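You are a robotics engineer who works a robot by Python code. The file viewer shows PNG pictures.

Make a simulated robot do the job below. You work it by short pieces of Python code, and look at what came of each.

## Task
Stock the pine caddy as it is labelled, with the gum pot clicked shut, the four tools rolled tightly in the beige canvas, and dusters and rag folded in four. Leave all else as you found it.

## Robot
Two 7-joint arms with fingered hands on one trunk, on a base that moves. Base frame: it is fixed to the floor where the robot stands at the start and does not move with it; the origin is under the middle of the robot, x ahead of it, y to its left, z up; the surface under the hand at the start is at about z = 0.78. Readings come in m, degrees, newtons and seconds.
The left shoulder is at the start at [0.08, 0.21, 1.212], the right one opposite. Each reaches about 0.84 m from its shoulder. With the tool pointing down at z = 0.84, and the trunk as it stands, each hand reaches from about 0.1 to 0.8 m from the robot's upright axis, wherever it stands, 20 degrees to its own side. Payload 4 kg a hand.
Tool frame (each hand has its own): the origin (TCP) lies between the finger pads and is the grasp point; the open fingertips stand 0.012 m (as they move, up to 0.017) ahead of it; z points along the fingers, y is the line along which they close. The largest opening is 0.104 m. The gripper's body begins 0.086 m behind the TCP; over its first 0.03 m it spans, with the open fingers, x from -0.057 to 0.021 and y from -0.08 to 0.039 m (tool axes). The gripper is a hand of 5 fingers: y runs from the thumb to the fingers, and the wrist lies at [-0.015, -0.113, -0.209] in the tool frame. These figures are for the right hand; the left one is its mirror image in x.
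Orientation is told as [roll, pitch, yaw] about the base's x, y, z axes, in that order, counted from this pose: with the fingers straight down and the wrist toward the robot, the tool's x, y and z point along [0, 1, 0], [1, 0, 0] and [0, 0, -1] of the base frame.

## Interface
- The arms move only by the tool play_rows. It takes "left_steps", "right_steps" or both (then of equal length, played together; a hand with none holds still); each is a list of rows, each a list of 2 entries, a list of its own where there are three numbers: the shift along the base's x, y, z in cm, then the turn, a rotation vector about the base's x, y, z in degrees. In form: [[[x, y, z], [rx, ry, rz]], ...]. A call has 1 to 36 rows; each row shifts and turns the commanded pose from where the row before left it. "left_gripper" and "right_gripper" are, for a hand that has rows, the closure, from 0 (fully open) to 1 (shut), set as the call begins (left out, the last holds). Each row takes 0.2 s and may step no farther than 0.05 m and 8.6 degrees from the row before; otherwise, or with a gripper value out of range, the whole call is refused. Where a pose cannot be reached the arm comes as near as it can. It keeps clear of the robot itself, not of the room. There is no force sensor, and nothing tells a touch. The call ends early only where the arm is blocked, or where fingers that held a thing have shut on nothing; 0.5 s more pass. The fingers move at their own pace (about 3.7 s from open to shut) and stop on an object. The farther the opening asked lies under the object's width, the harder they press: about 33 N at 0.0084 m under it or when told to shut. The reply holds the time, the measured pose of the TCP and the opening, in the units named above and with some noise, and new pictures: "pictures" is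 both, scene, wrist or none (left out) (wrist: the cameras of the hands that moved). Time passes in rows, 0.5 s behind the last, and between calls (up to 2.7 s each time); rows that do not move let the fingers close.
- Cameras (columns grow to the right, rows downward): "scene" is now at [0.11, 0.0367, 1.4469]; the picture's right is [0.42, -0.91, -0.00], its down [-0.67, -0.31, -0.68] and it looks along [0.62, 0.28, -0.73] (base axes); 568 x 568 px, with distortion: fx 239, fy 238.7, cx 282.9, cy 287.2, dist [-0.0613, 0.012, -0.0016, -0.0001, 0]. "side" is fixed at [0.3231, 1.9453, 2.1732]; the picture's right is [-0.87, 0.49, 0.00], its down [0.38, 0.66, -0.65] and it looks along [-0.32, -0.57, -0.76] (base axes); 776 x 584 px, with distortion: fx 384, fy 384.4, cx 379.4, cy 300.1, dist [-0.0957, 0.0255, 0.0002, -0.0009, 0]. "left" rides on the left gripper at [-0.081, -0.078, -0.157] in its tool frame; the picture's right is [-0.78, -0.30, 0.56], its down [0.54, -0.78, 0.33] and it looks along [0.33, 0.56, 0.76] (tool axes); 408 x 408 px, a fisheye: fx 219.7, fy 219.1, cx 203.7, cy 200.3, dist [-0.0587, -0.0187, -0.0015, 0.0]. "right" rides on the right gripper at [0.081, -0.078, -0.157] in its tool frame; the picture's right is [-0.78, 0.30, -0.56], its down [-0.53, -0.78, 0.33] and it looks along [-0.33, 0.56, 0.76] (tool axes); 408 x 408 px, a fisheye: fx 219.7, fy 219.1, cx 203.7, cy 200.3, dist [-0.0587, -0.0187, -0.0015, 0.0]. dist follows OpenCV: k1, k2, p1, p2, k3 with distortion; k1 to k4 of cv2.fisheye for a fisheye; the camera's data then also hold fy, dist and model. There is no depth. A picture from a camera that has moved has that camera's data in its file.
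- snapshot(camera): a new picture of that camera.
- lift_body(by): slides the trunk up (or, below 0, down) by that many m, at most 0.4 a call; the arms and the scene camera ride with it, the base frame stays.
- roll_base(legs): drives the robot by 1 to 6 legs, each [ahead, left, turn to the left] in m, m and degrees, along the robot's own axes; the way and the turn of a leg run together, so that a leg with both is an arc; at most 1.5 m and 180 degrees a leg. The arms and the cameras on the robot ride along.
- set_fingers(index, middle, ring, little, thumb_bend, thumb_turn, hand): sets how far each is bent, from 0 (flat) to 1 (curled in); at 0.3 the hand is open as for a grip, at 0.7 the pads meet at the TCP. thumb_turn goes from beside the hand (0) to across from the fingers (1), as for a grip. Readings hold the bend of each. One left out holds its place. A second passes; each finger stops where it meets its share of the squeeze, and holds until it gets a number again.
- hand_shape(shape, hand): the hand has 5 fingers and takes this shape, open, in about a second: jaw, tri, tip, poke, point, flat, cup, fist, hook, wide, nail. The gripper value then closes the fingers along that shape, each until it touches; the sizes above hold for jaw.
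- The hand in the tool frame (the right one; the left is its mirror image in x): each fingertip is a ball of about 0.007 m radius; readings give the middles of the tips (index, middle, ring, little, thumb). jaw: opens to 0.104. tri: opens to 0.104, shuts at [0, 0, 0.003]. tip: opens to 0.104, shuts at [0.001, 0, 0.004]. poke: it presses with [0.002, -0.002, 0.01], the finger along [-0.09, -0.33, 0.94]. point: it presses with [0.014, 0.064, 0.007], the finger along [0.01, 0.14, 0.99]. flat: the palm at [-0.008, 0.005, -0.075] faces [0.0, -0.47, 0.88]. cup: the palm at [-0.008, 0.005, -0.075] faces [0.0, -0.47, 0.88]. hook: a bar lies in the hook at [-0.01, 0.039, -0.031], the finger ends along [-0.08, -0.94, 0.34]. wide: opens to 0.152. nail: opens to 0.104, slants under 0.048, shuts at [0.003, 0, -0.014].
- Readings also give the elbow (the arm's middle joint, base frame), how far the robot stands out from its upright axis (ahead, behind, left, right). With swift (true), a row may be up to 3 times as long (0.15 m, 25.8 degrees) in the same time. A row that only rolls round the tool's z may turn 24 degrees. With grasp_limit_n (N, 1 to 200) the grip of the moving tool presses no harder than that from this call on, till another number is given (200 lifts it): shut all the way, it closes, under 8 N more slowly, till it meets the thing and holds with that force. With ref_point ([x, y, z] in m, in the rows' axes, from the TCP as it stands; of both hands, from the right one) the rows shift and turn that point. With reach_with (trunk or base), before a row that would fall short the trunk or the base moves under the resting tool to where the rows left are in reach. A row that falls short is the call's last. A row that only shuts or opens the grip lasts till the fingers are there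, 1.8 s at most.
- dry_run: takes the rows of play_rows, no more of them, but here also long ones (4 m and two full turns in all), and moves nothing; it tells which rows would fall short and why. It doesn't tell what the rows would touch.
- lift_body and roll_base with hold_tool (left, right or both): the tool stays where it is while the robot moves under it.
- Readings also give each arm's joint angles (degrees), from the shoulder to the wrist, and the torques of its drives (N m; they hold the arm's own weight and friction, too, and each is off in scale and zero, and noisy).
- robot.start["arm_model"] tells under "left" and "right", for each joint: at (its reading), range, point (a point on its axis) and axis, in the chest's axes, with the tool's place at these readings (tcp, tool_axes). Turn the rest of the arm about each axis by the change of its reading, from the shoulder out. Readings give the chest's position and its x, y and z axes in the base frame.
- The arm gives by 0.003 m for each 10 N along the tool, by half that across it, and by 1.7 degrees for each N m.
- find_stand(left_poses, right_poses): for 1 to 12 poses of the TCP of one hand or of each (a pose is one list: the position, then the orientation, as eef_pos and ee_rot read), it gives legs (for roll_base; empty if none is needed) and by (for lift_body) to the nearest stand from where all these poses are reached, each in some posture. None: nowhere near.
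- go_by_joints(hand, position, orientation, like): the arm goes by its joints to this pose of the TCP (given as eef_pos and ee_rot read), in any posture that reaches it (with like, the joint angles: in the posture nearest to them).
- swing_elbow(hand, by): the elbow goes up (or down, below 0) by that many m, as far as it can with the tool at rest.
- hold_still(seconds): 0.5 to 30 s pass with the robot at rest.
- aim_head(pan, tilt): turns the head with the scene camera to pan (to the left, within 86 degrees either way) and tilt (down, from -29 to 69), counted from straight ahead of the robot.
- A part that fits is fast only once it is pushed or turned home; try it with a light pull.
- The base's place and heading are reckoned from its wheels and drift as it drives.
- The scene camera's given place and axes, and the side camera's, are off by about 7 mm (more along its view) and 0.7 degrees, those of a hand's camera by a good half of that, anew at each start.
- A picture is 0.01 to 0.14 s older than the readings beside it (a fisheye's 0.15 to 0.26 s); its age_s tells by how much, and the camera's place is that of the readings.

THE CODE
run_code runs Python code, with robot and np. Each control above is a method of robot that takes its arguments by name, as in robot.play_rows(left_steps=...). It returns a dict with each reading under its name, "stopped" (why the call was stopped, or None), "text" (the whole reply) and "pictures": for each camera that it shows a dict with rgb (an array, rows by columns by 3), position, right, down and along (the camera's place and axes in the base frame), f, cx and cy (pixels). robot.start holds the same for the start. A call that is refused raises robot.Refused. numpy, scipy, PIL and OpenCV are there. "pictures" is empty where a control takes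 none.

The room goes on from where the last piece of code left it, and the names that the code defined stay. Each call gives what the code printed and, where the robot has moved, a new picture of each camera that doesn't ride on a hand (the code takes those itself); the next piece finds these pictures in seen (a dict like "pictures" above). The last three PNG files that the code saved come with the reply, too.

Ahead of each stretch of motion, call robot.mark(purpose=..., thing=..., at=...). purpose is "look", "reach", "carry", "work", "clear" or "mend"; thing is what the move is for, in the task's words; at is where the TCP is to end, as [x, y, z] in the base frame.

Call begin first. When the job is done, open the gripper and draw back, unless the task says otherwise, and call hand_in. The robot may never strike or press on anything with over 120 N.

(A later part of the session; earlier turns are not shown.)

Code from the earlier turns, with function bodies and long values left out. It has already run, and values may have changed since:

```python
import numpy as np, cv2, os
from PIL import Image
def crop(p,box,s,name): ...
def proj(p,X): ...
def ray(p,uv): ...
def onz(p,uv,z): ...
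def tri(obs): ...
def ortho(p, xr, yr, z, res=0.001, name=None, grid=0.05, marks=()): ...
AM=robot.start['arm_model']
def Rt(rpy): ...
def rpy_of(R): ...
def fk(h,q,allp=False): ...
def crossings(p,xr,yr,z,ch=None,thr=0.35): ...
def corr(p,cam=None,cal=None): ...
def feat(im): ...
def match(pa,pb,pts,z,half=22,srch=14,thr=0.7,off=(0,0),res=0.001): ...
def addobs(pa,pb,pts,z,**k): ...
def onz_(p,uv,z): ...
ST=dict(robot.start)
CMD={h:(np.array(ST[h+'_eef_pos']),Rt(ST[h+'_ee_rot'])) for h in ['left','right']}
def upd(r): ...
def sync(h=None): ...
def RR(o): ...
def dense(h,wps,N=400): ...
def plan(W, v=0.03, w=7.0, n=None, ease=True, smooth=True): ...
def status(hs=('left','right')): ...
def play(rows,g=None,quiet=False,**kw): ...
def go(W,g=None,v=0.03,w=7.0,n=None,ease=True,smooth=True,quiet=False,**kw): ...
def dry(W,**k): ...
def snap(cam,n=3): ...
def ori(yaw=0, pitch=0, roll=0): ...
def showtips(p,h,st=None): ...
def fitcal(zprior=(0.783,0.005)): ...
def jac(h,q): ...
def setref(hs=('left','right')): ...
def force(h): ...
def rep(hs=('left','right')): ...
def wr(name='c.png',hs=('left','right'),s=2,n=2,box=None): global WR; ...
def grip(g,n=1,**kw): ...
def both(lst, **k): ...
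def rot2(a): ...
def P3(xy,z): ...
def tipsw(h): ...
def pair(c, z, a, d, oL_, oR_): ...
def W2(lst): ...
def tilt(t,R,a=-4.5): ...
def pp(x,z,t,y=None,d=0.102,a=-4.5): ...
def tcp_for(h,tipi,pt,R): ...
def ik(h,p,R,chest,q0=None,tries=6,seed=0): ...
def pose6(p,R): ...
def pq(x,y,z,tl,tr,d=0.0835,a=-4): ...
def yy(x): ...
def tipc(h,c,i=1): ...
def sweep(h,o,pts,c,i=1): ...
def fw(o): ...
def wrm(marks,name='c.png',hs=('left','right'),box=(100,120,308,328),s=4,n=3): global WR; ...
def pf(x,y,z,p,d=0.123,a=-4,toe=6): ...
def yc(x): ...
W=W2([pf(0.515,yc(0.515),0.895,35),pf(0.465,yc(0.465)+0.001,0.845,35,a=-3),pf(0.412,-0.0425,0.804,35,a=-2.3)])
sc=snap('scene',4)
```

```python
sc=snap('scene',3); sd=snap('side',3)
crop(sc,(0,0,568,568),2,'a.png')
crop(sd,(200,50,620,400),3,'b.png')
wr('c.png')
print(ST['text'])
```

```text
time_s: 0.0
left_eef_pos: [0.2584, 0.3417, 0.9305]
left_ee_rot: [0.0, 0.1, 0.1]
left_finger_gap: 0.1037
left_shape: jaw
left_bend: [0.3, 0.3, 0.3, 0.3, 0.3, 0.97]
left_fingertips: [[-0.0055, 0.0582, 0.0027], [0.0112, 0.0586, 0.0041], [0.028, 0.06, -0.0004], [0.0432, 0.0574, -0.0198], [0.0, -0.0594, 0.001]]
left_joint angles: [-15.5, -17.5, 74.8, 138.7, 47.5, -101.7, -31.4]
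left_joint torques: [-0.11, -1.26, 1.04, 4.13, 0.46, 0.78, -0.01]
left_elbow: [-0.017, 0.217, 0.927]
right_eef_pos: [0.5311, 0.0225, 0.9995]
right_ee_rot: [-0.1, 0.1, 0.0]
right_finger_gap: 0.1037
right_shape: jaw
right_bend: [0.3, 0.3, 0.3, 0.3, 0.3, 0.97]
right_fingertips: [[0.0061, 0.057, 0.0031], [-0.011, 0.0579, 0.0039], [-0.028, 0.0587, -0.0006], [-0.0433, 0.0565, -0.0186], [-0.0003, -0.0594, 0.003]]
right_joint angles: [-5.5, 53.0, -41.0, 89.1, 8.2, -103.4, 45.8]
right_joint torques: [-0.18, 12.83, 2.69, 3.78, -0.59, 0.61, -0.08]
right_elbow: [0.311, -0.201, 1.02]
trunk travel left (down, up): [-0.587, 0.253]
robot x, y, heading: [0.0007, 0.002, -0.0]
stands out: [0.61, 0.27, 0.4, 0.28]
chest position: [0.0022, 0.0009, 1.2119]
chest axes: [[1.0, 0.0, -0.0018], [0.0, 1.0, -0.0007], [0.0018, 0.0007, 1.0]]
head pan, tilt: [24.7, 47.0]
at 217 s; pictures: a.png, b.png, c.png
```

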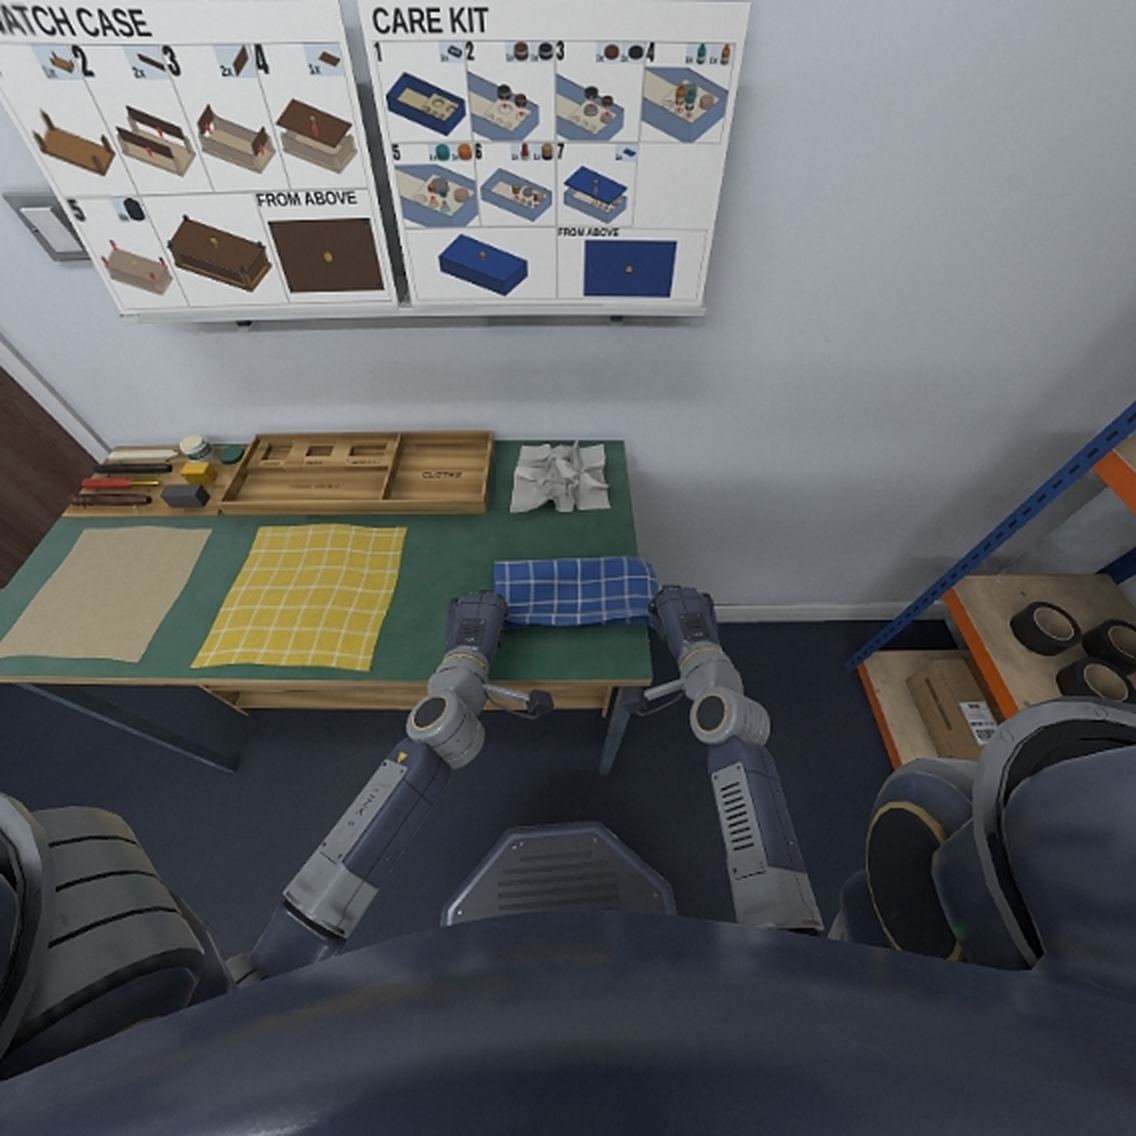

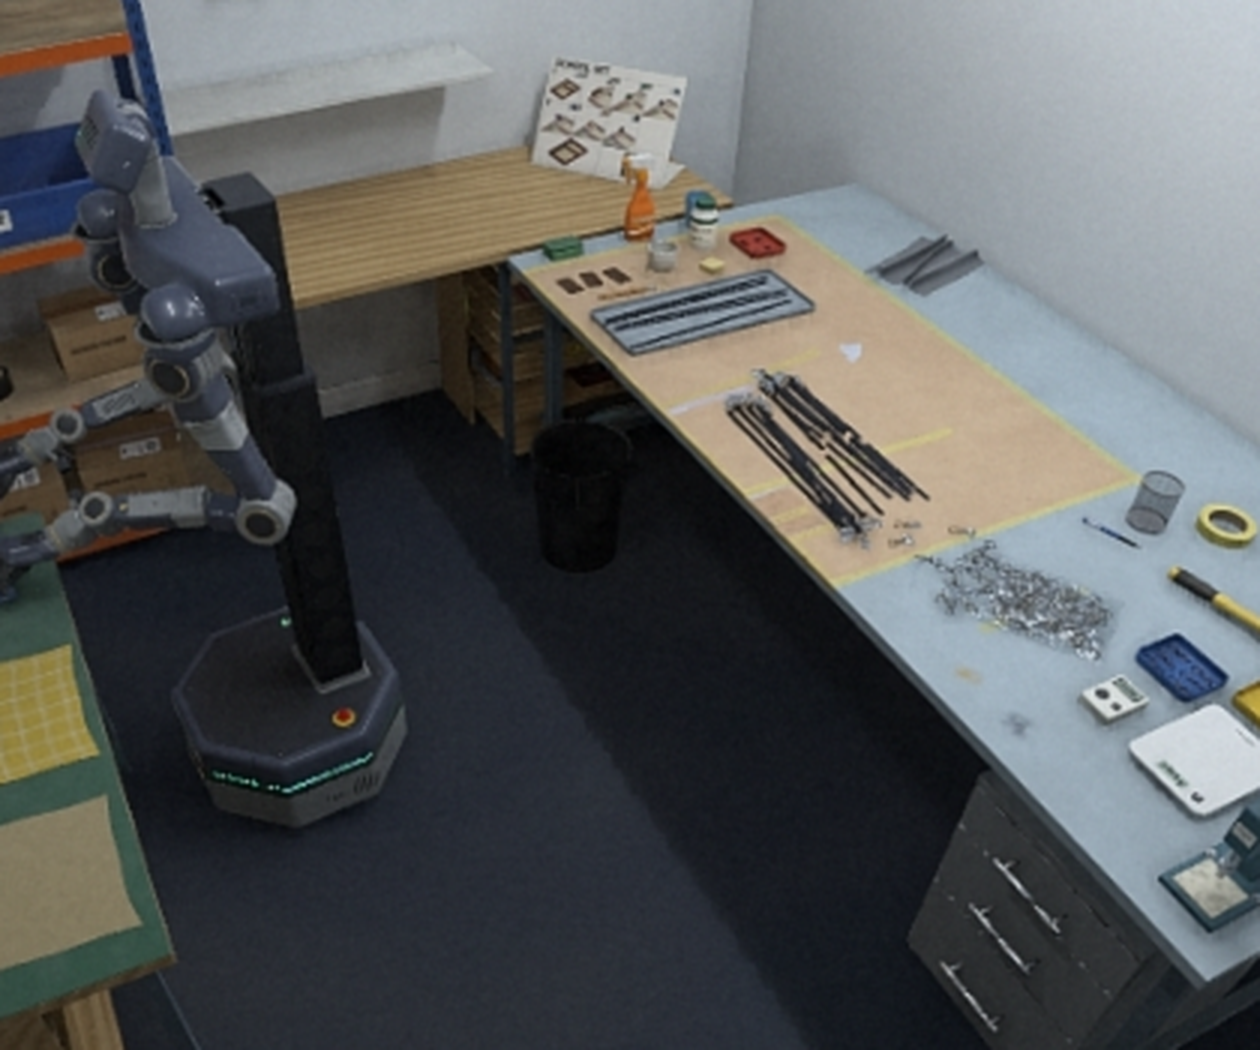

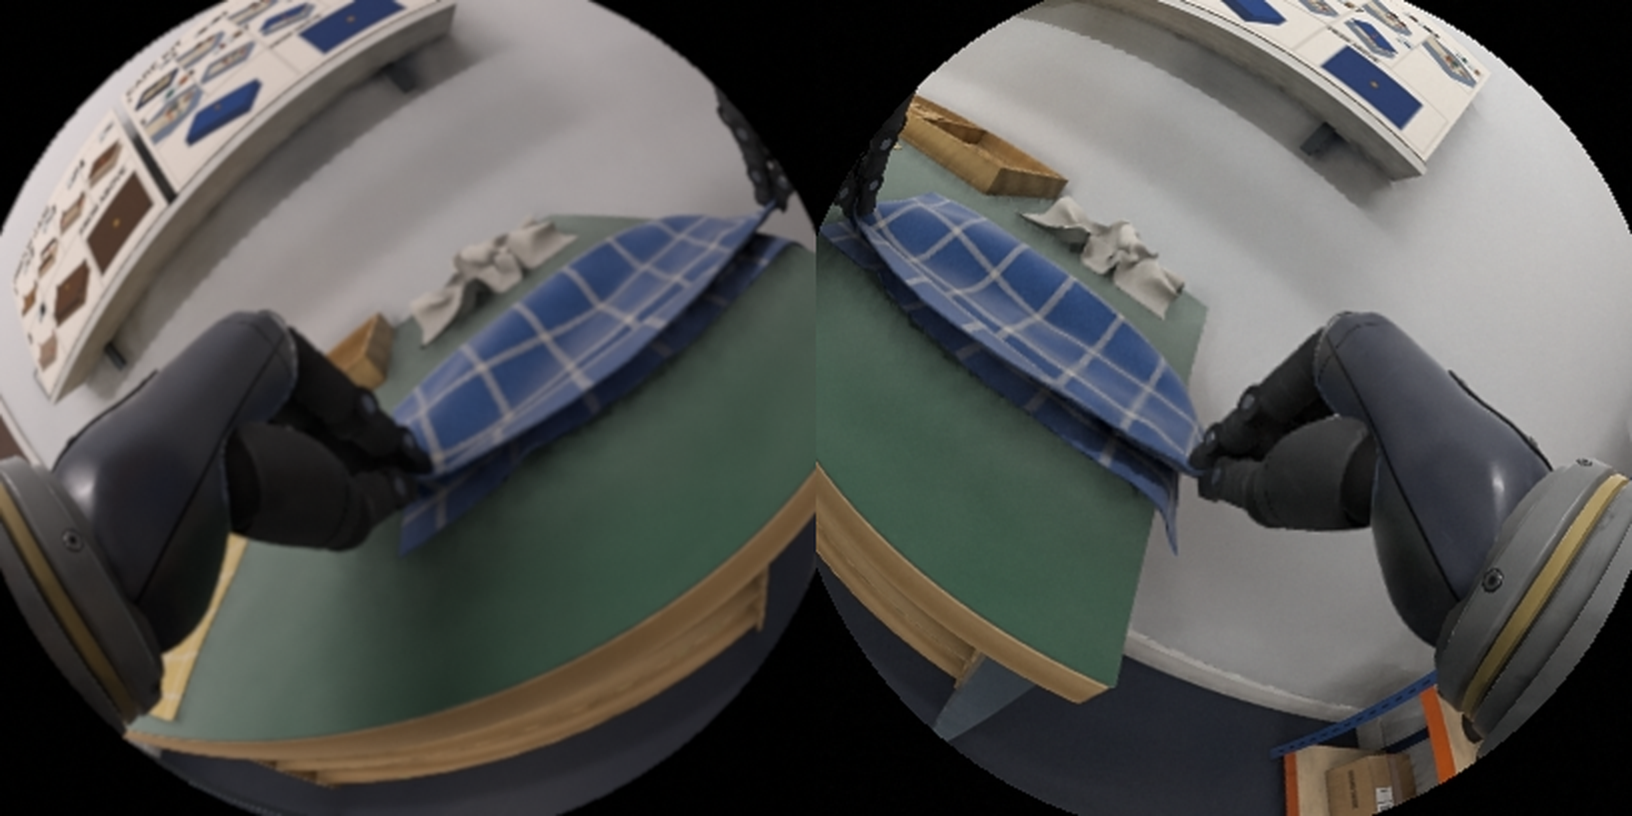

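```python
print(AM['right']['range'])
ch=ST['chest position']; print(ch)
for yaw in (86,75,65):
  for pit in (40,50,60):
    print(yaw,pit,ik('right',(0.46,-0.165,0.778),ori(yaw,pit),ch))
dry({'right':[((0.37,-0.19,0.82),ori(15,40)),((0.43,-0.24,0.79),ori(70,50)),((0.457,-0.21,0.778),ori(86,50)),((0.46,-0.165,0.778),ori(86,50))]})
```

```text
[[-107.0, 107.0], [-66.0, 124.0], [-147.0, 147.0], [2.0, 147.0], [-164.0, 164.0], [-115.0, 115.0], [-172.0, 172.0]]
[-0.0607, 0.0164, 1.2114]
86 40 (np.float64(0.0), array([  23.,   49.,    8.,   10.,   61., -100., -125.]))
86 50 (np.float64(1.48), array([  23.,   51.,   79.,    4.,   -3., -103., -132.]))
86 60 (np.float64(3.31), array([  24.,   49.,   83.,    4.,   -1., -106., -133.]))
75 40 (np.float64(0.0), array([  24.,   35.,    3.,   34.,   72.,  -95., -113.]))
75 50 (np.float64(0.0), array([  25.,   41.,   12.,   16.,   70., -100., -124.]))
75 60 (np.float64(1.23), array([  25.,   46.,   85.,    4.,    3., -103., -134.]))
65 40 (np.float64(0.0), array([  25.,   25.,    2.,   48.,   76.,  -88., -107.]))
65 50 (np.float64(0.0), array([  20.,   29.,   19.,   36.,   74.,  -95., -117.]))
65 60 (np.float64(0.0), array([  26.,   36.,   14.,   16.,   82.,  -99., -128.]))
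right hand would fall short: row 10, 11 (row 10: joint 4 at its end (1 is at the shoulder); short by 0.006 m and 2.0 degrees; the last pose is in reach with the trunk moved by -0.15 m; with reach_with the robot looks for a place from which the rows are in reach)
right fingertips at the last pose, as now bent (base frame): [[0.453, -0.159, 0.779], [0.471, -0.16, 0.778], [0.487, -0.167, 0.778], [0.502, -0.176, 0.788], [0.46, -0.164, 0.775]]
at 217 s; pictures: scene, side
```

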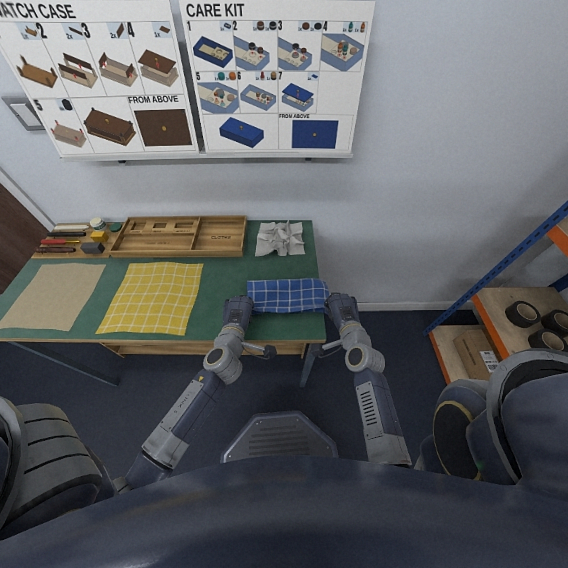

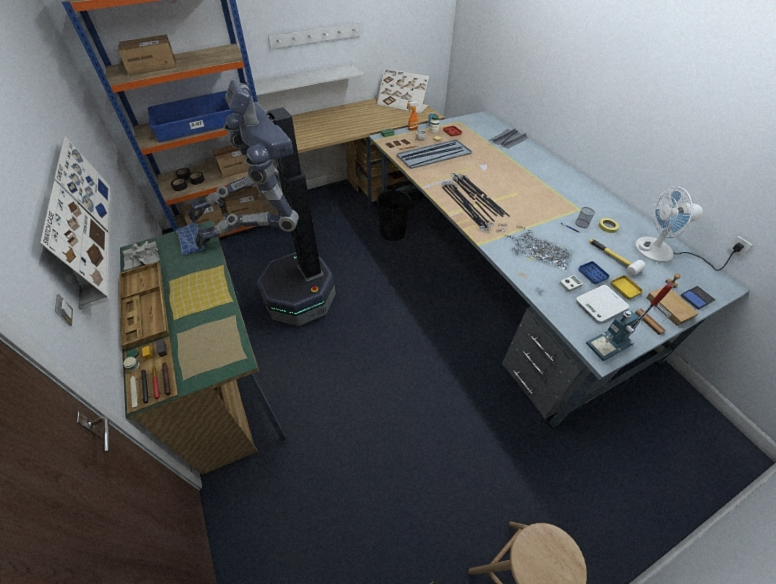

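```python
poses=[((0.46,-0.165,0.778),ori(86,50)),((0.457,-0.215,0.778),ori(86,50)),((0.50,-0.05,1.05),ori(45,45)),((0.69,0.21,1.08),ori(-4,45)),((0.83,0.205,0.94),ori(-4,45)),((0.70,0.21,0.82),ori(-4,35))]
for b in [(0.08,0.05,1.2115),(0.08,0.05,1.15),(0.10,0.08,1.15),(0.12,0.10,1.12),(0.12,0.10,1.17)]:
    print(b); q=None
    for p,R in poses:
        e,q=ik('right',p,R,b,q0=q,tries=3); print('   ',e,q)
print(robot.find_stand(right_poses=[pose6(p,R) for p,R in poses])['text'])
```

```text
(0.08, 0.05, 1.2115)
    0.0 [  62.   56. -128.   43.   -5.   90.   41.]
    0.0 [  61.   56. -128.   32.   -5.  100.   40.]
    0.0 [  86.   76. -111.  129.   10.   -3.   55.]
    0.0 [-21.  66. -65.  65. -23. -84.  79.]
    1.01 [ -40.   69.   36.    4. -134.  -40.  108.]
    0.0 [ -61.   50.   48.   28. -121.  -40.   98.]
(0.08, 0.05, 1.15)
    0.0 [-101.  -40.   93.   59.  128.  -96. -112.]
    0.0 [-103.  -44.   95.   50.  130. -103. -115.]
    0.0 [-105.  -29.  115.  133.   70.  -60.  -19.]
    0.0 [-83.  97. 102.  66.  -9.  22. -89.]
    0.0 [-45.  77.  98.  11. -11.  38. -77.]
    0.0 [-71.  70. 106.  43.  -7.  28. -70.]
(0.1, 0.08, 1.15)
    0.0 [ -97.  -43.   89.   58.  131.  -99. -114.]
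    0.0 [-100.  -47.   92.   48.  133. -107. -118.]
    0.0 [-93. -28. 114. 134.  80. -65. -25.]
    0.0 [-80.  64.  53.  77. -91. -41.  35.]
    0.0 [ -51.   62.   43.   35. -113.  -32.   79.]
    0.0 [-70.  42.  45.  56. -92. -40.  70.]
(0.12, 0.1, 1.12)
    0.0 [ -90.  -45.   89.   64.  131. -102. -110.]
    0.0 [ -94.  -49.   92.   54.  133. -109. -114.]
    0.0 [-88. -40. 117. 136.  92. -62. -20.]
    0.0 [-87.  70.  60.  85. -94. -37.  26.]
    0.0 [ -58.   60.   52.   51. -104.  -28.   61.]
    0.0 [-77.  40.  52.  69. -85. -41.  58.]
(0.12, 0.1, 1.17)
    0.0 [ -96.  -43.   88.   53.  130. -103. -119.]
    0.0 [-100.  -47.   91.   41.  132. -111. -124.]
    0.0 [-78. -20. 107. 135.  85. -73. -35.]
    0.0 [-80.  54.  46.  85. -82. -47.  33.]
    0.0 [ -53.   54.   40.   45. -103.  -32.   73.]
    0.0 [-70.  34.  39.  61. -85. -43.  71.]
legs: [[0.15, 0.075, 0.0], [0.0, 0.0, 15.0]]
by: -0.2
at 217 s; pictures: scene, side
```

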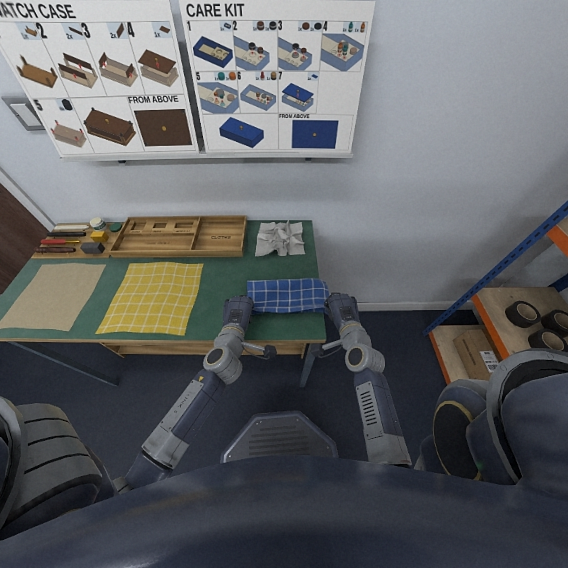

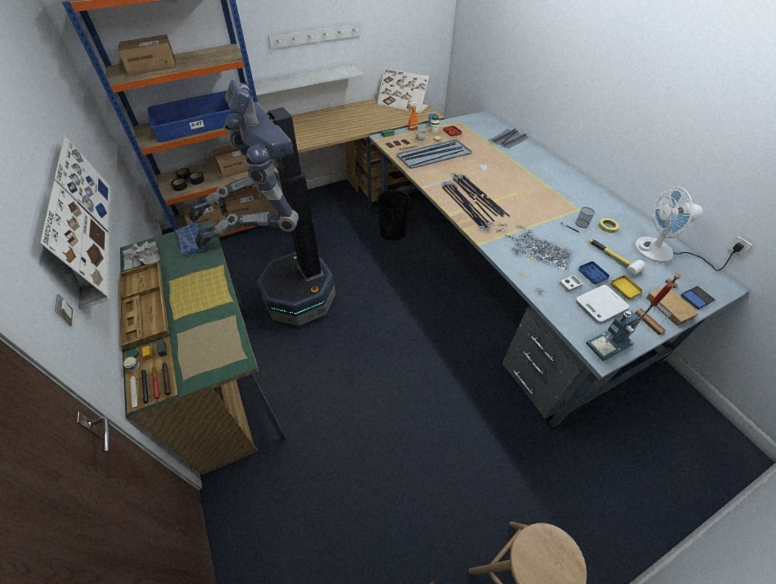

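```python
oL=ori(-8.3,35); oR=ori(3.7,35)
pL=CMD['left'][0].copy(); pR=CMD['right'][0].copy()
W1={'left':[(pL+[-0.004,0,0.001],oL)],'right':[(pR+[-0.004,0,0.001],oR)]}
W3={'left':[(pL+[-0.04,0.003,0.008],oL),(pL+[-0.075,0.05,0.07],oL),((0.27,0.30,0.98),ori(-5,30))],
    'right':[(pR+[-0.04,-0.003,0.006],oR),((0.325,-0.215,0.84),ori(22,42)),((0.272,-0.305,0.875),ori(75,50))]}
dry(W3)
```

```text
every row is in reach
left fingertips at the last pose, as now bent (base frame): [[0.275, 0.293, 0.978], [0.276, 0.312, 0.976], [0.272, 0.327, 0.98], [0.269, 0.344, 0.991], [0.269, 0.303, 0.978]]
right fingertips at the last pose, as now bent (base frame): [[0.266, -0.298, 0.876], [0.284, -0.302, 0.875], [0.298, -0.313, 0.875], [0.311, -0.324, 0.885], [0.273, -0.305, 0.872]]
at 217 s; pictures: scene, side
```

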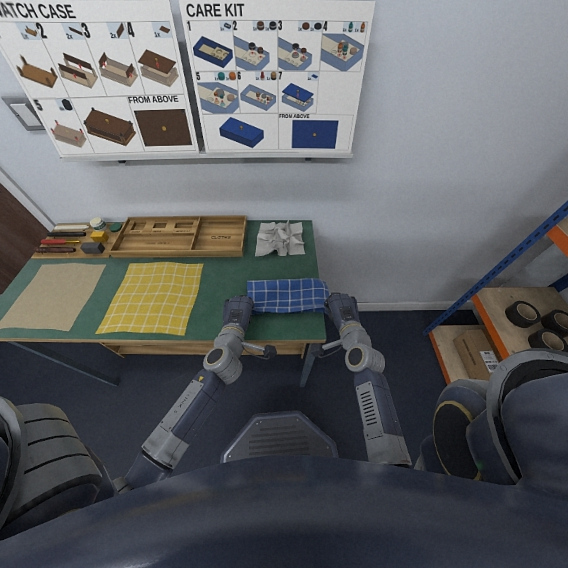

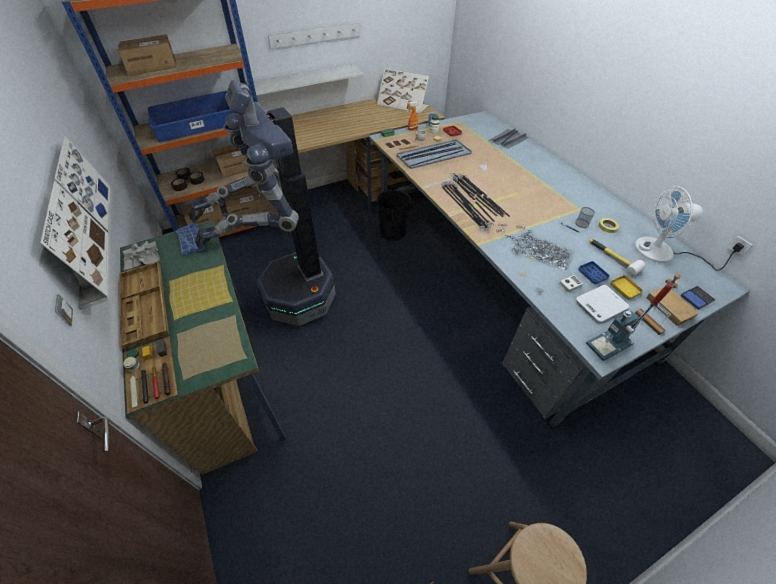

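```python
robot.mark(purpose='clear',thing='blue duster',at=[0.272,-0.305,0.875])
go(W1,n=1,quiet=True)
grip({'left':0.76,'right':0.76})
go(W3,v=0.03)
sc=snap('scene',3)
ortho(sc,(0.28,0.70),(-0.28,0.22),0.783,res=0.0005,name='a.png')
wr('c.png')
```

```text
left pos [0.2701, 0.3009, 0.9803] rot [0.2, -30.3, -5.3] gap 0.0263 err mm [0.1 0.9 0.3] q [-31.3, -66.4, 51.7, 141.4, 55.5, -20.6, -10.3] tq [-0.63, -6.09, 2.72, 5.29, 0.04, 1.21, 0.03]
right pos [0.2705, -0.3054, 0.8749] rot [0.4, -50.0, 74.7] gap 0.0274 err mm [-1.5 -0.4 -0.1] q [-83.9, -60.7, 68.2, 62.9, -25.6, 94.1, 59.1] tq [0.35, -11.33, 3.9, 2.3, 1.25, 0.6, -0.04]
at 222 s; pictures: scene, side, a.png, c.png
```

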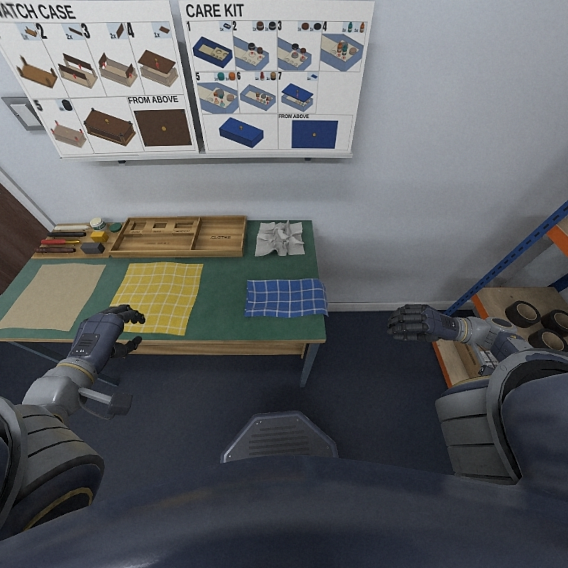

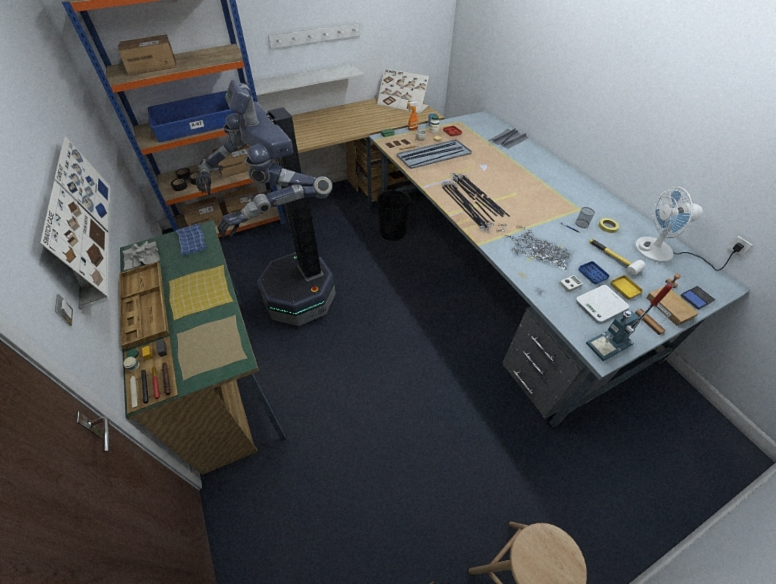

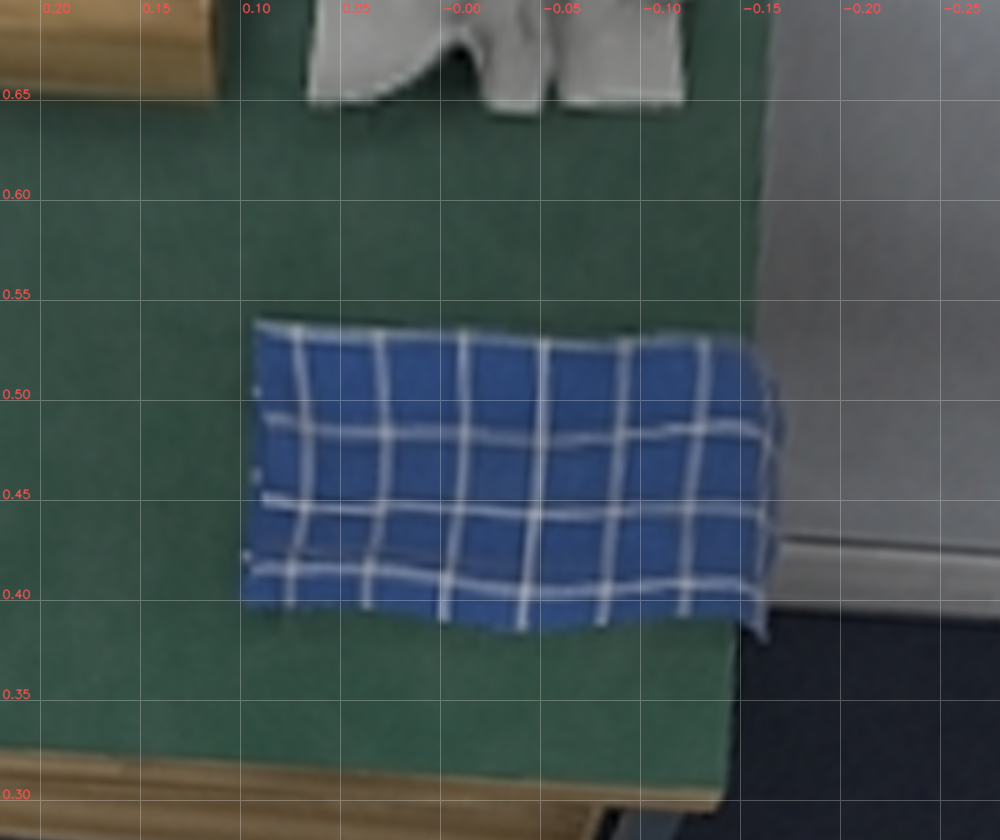

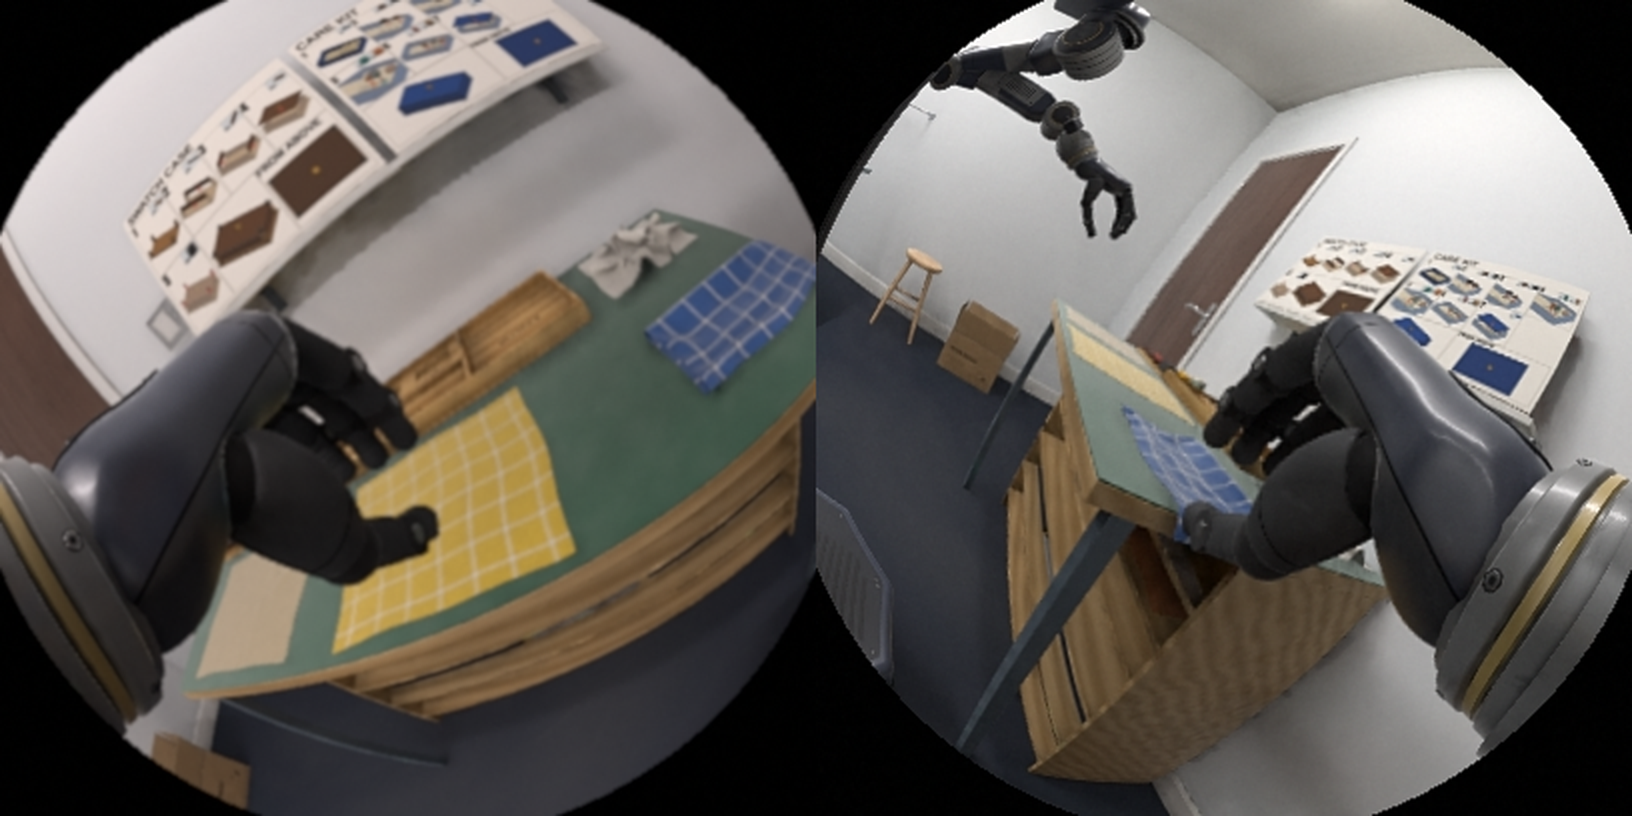

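```python
print(onz(sc,(428,333),0.0), ST['right_elbow'], ST['left_elbow'], ST['stands out'], ST['robot x, y, heading'])
ortho(sc,(0.58,0.92),(0.05,0.66),0.80,res=0.0005,name='a.png')
```

```text
[[ 0.6078 -1.016   0.    ]] [-0.026, -0.455, 1.071] [-0.232, 0.357, 1.102] [0.38, 0.27, 0.41, 0.6] [-0.0617, 0.0179, 0.4]
at 222 s; pictures: a.png
```

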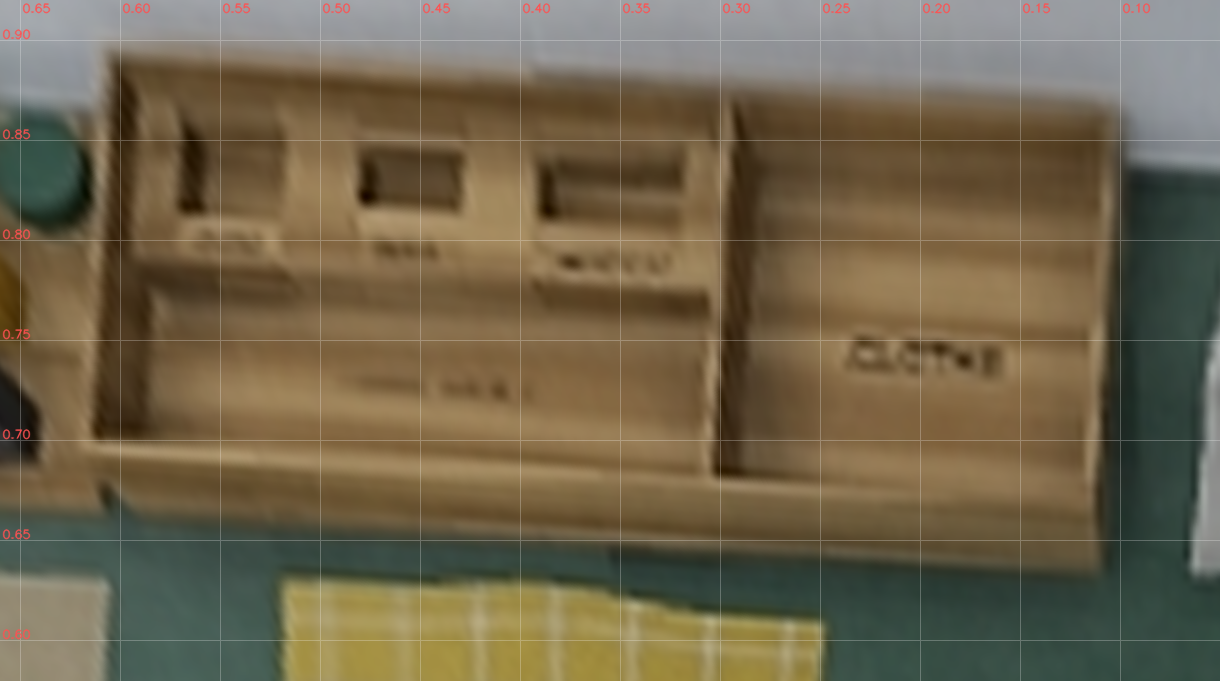

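```python
robot.mark(purpose='reach',thing='blue duster',at=[0.46,-0.165,0.778])
upd(robot.roll_base(legs=[[0.18,0.06,0]])); print(ST['stopped'] if 'stopped' in ST else None, ST['robot x, y, heading'])
upd(robot.lift_body(by=-0.07)); sync(); status()
sc=snap('scene',3)
ortho(sc,(0.28,0.70),(-0.28,0.22),0.783,res=0.0005,name='a.png')
wr('c.png',hs=('right',),s=3,n=3)
```

```text
None [0.117, 0.0745, 0.4]
left pos [0.4462, 0.3606, 0.9114] rot [0.1, -30.3, -5.2] gap 0.0263 err mm [0. 0. 0.] q [-31.4, -66.5, 51.9, 141.6, 55.3, -20.7, -10.0] tq [0.21, -5.22, 2.24, 4.74, 0.03, 1.39, -0.07]
right pos [0.4482, -0.2453, 0.8065] rot [-0.1, -50.0, 75.1] gap 0.0274 err mm [0. 0. 0.] q [-83.6, -60.9, 68.2, 63.3, -25.5, 94.0, 58.9] tq [-0.64, -10.13, 3.77, 1.66, 1.08, 0.71, -0.13]
at 226 s; pictures: scene, side, a.png, c.png
```

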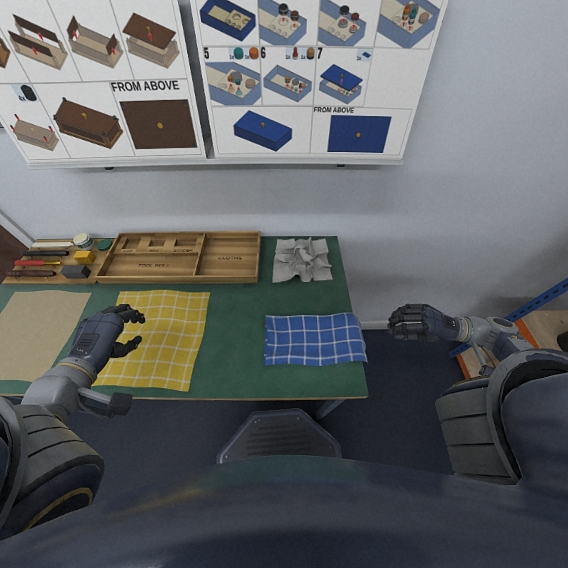

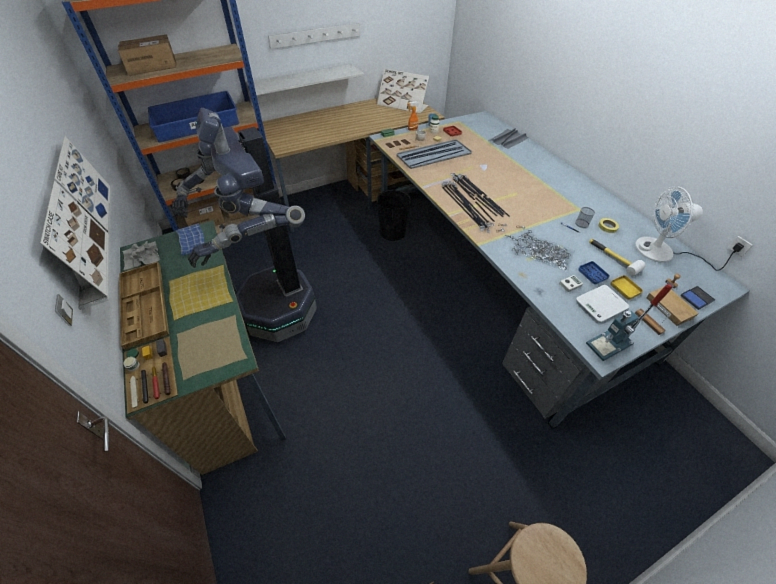

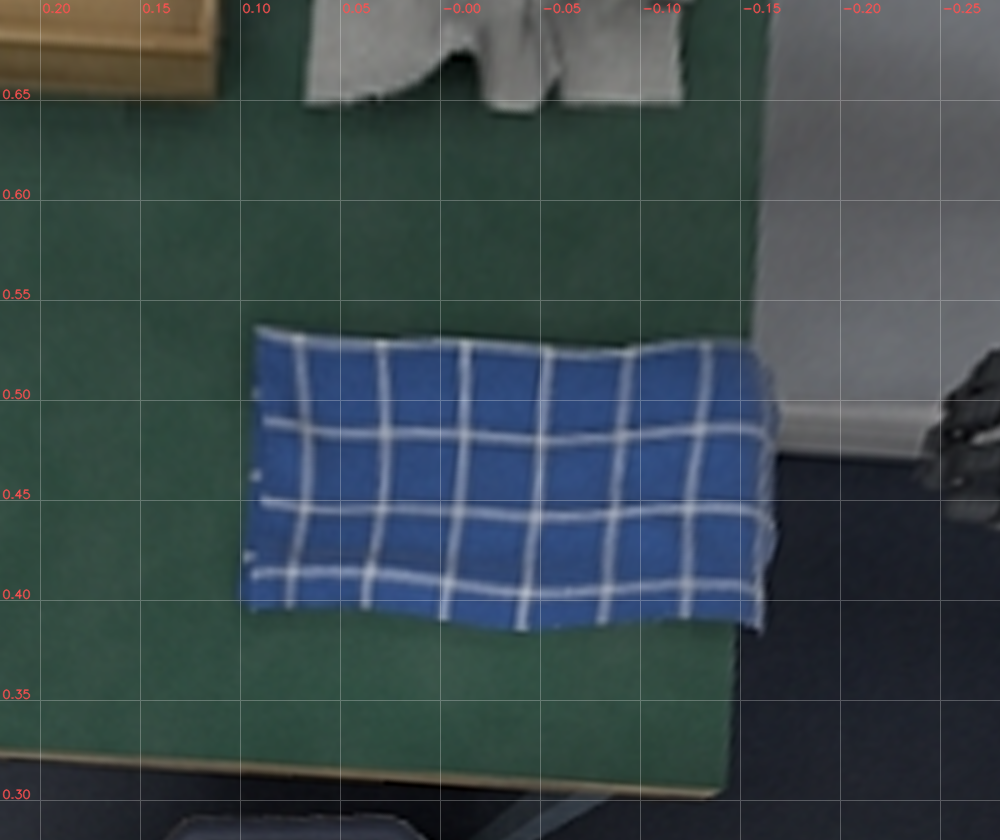

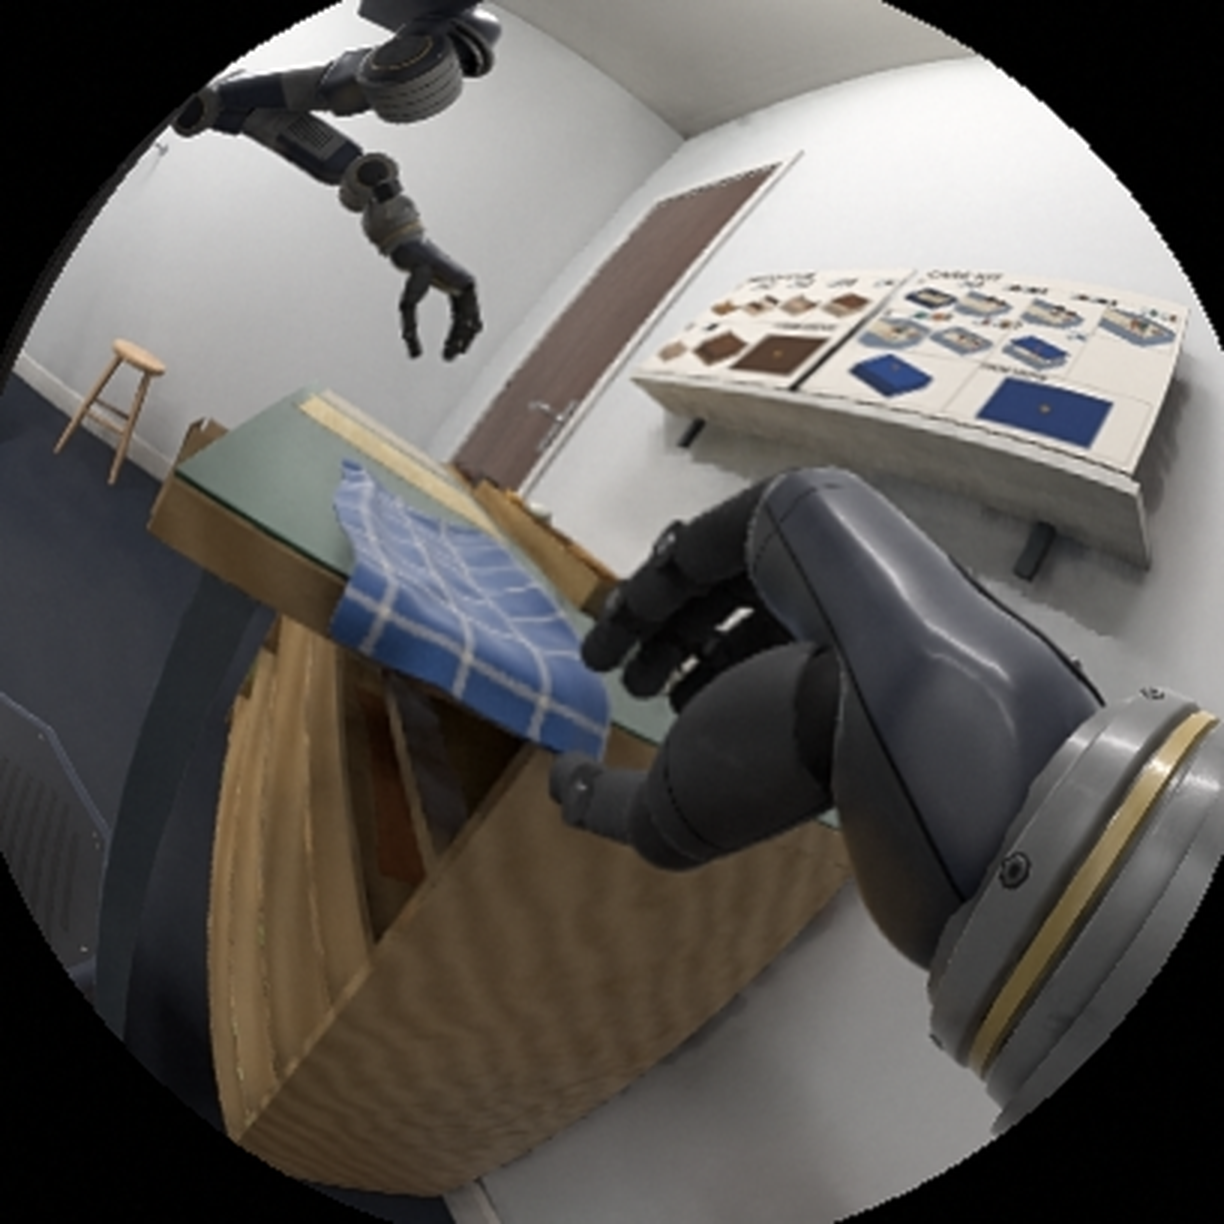

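```python
crop(sc,(335,300,385,375),14,'a.png')
crop(WR['right'],(95,170,225,270),9,'b.png')
def ray(p,uv):
    a=onz(p,uv,0.0)[0]; o=np.array(p['position']); d=a-o; d/=np.linalg.norm(d)
    if d@np.array(p['along'])<0: d=-d
    return o,d
def onplane(p,uv,n,c):
    o,d=ray(p,uv); n=np.array(n,float); return o+d*((c-o@n)/(d@n))
for uv in [(330,635),(365,652),(458,697),(533,742),(600,762)]:
    u=(np.array(uv)+.5)/3-.5
    print([np.round(onplane(WR['right'],u,(0,1,0),y),3).tolist() for y in (-0.16,-0.17,-0.18)])
for uv in [(175,476),(148,524),(348,578),(328,636)]:
    u=(np.array(uv)+.5)/3-.5
    print([np.round(onplane(WR['right'],u,(0,1,0),y),3).tolist() for y in (-0.14,-0.147)])
```

```text
Traceback (most recent call last):
  File "code72", line 4, in ray
    a=onz(p,uv,0.0)[0]; o=np.array(p['position']); d=a-o; d/=np.linalg.norm(d)
      ~~~^^^^^^^^^^
  File "code2", line 28, in onz
    d=ray(p,uv); o=np.asarray(p['position']); t=(z-o[2])/d[:,2]
  File "code72", line 4, in ray
    a=onz(p,uv,0.0)[0]; o=np.array(p['position']); d=a-o; d/=np.linalg.norm(d)
      ~~~^^^^^^^^^^
  File "code2", line 28, in onz
    d=ray(p,uv); o=np.asarray(p['position']); t=(z-o[2])/d[:,2]
RecursionError: maximum recursion depth exceeded
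at 226 s; pictures: a.png, b.png
```

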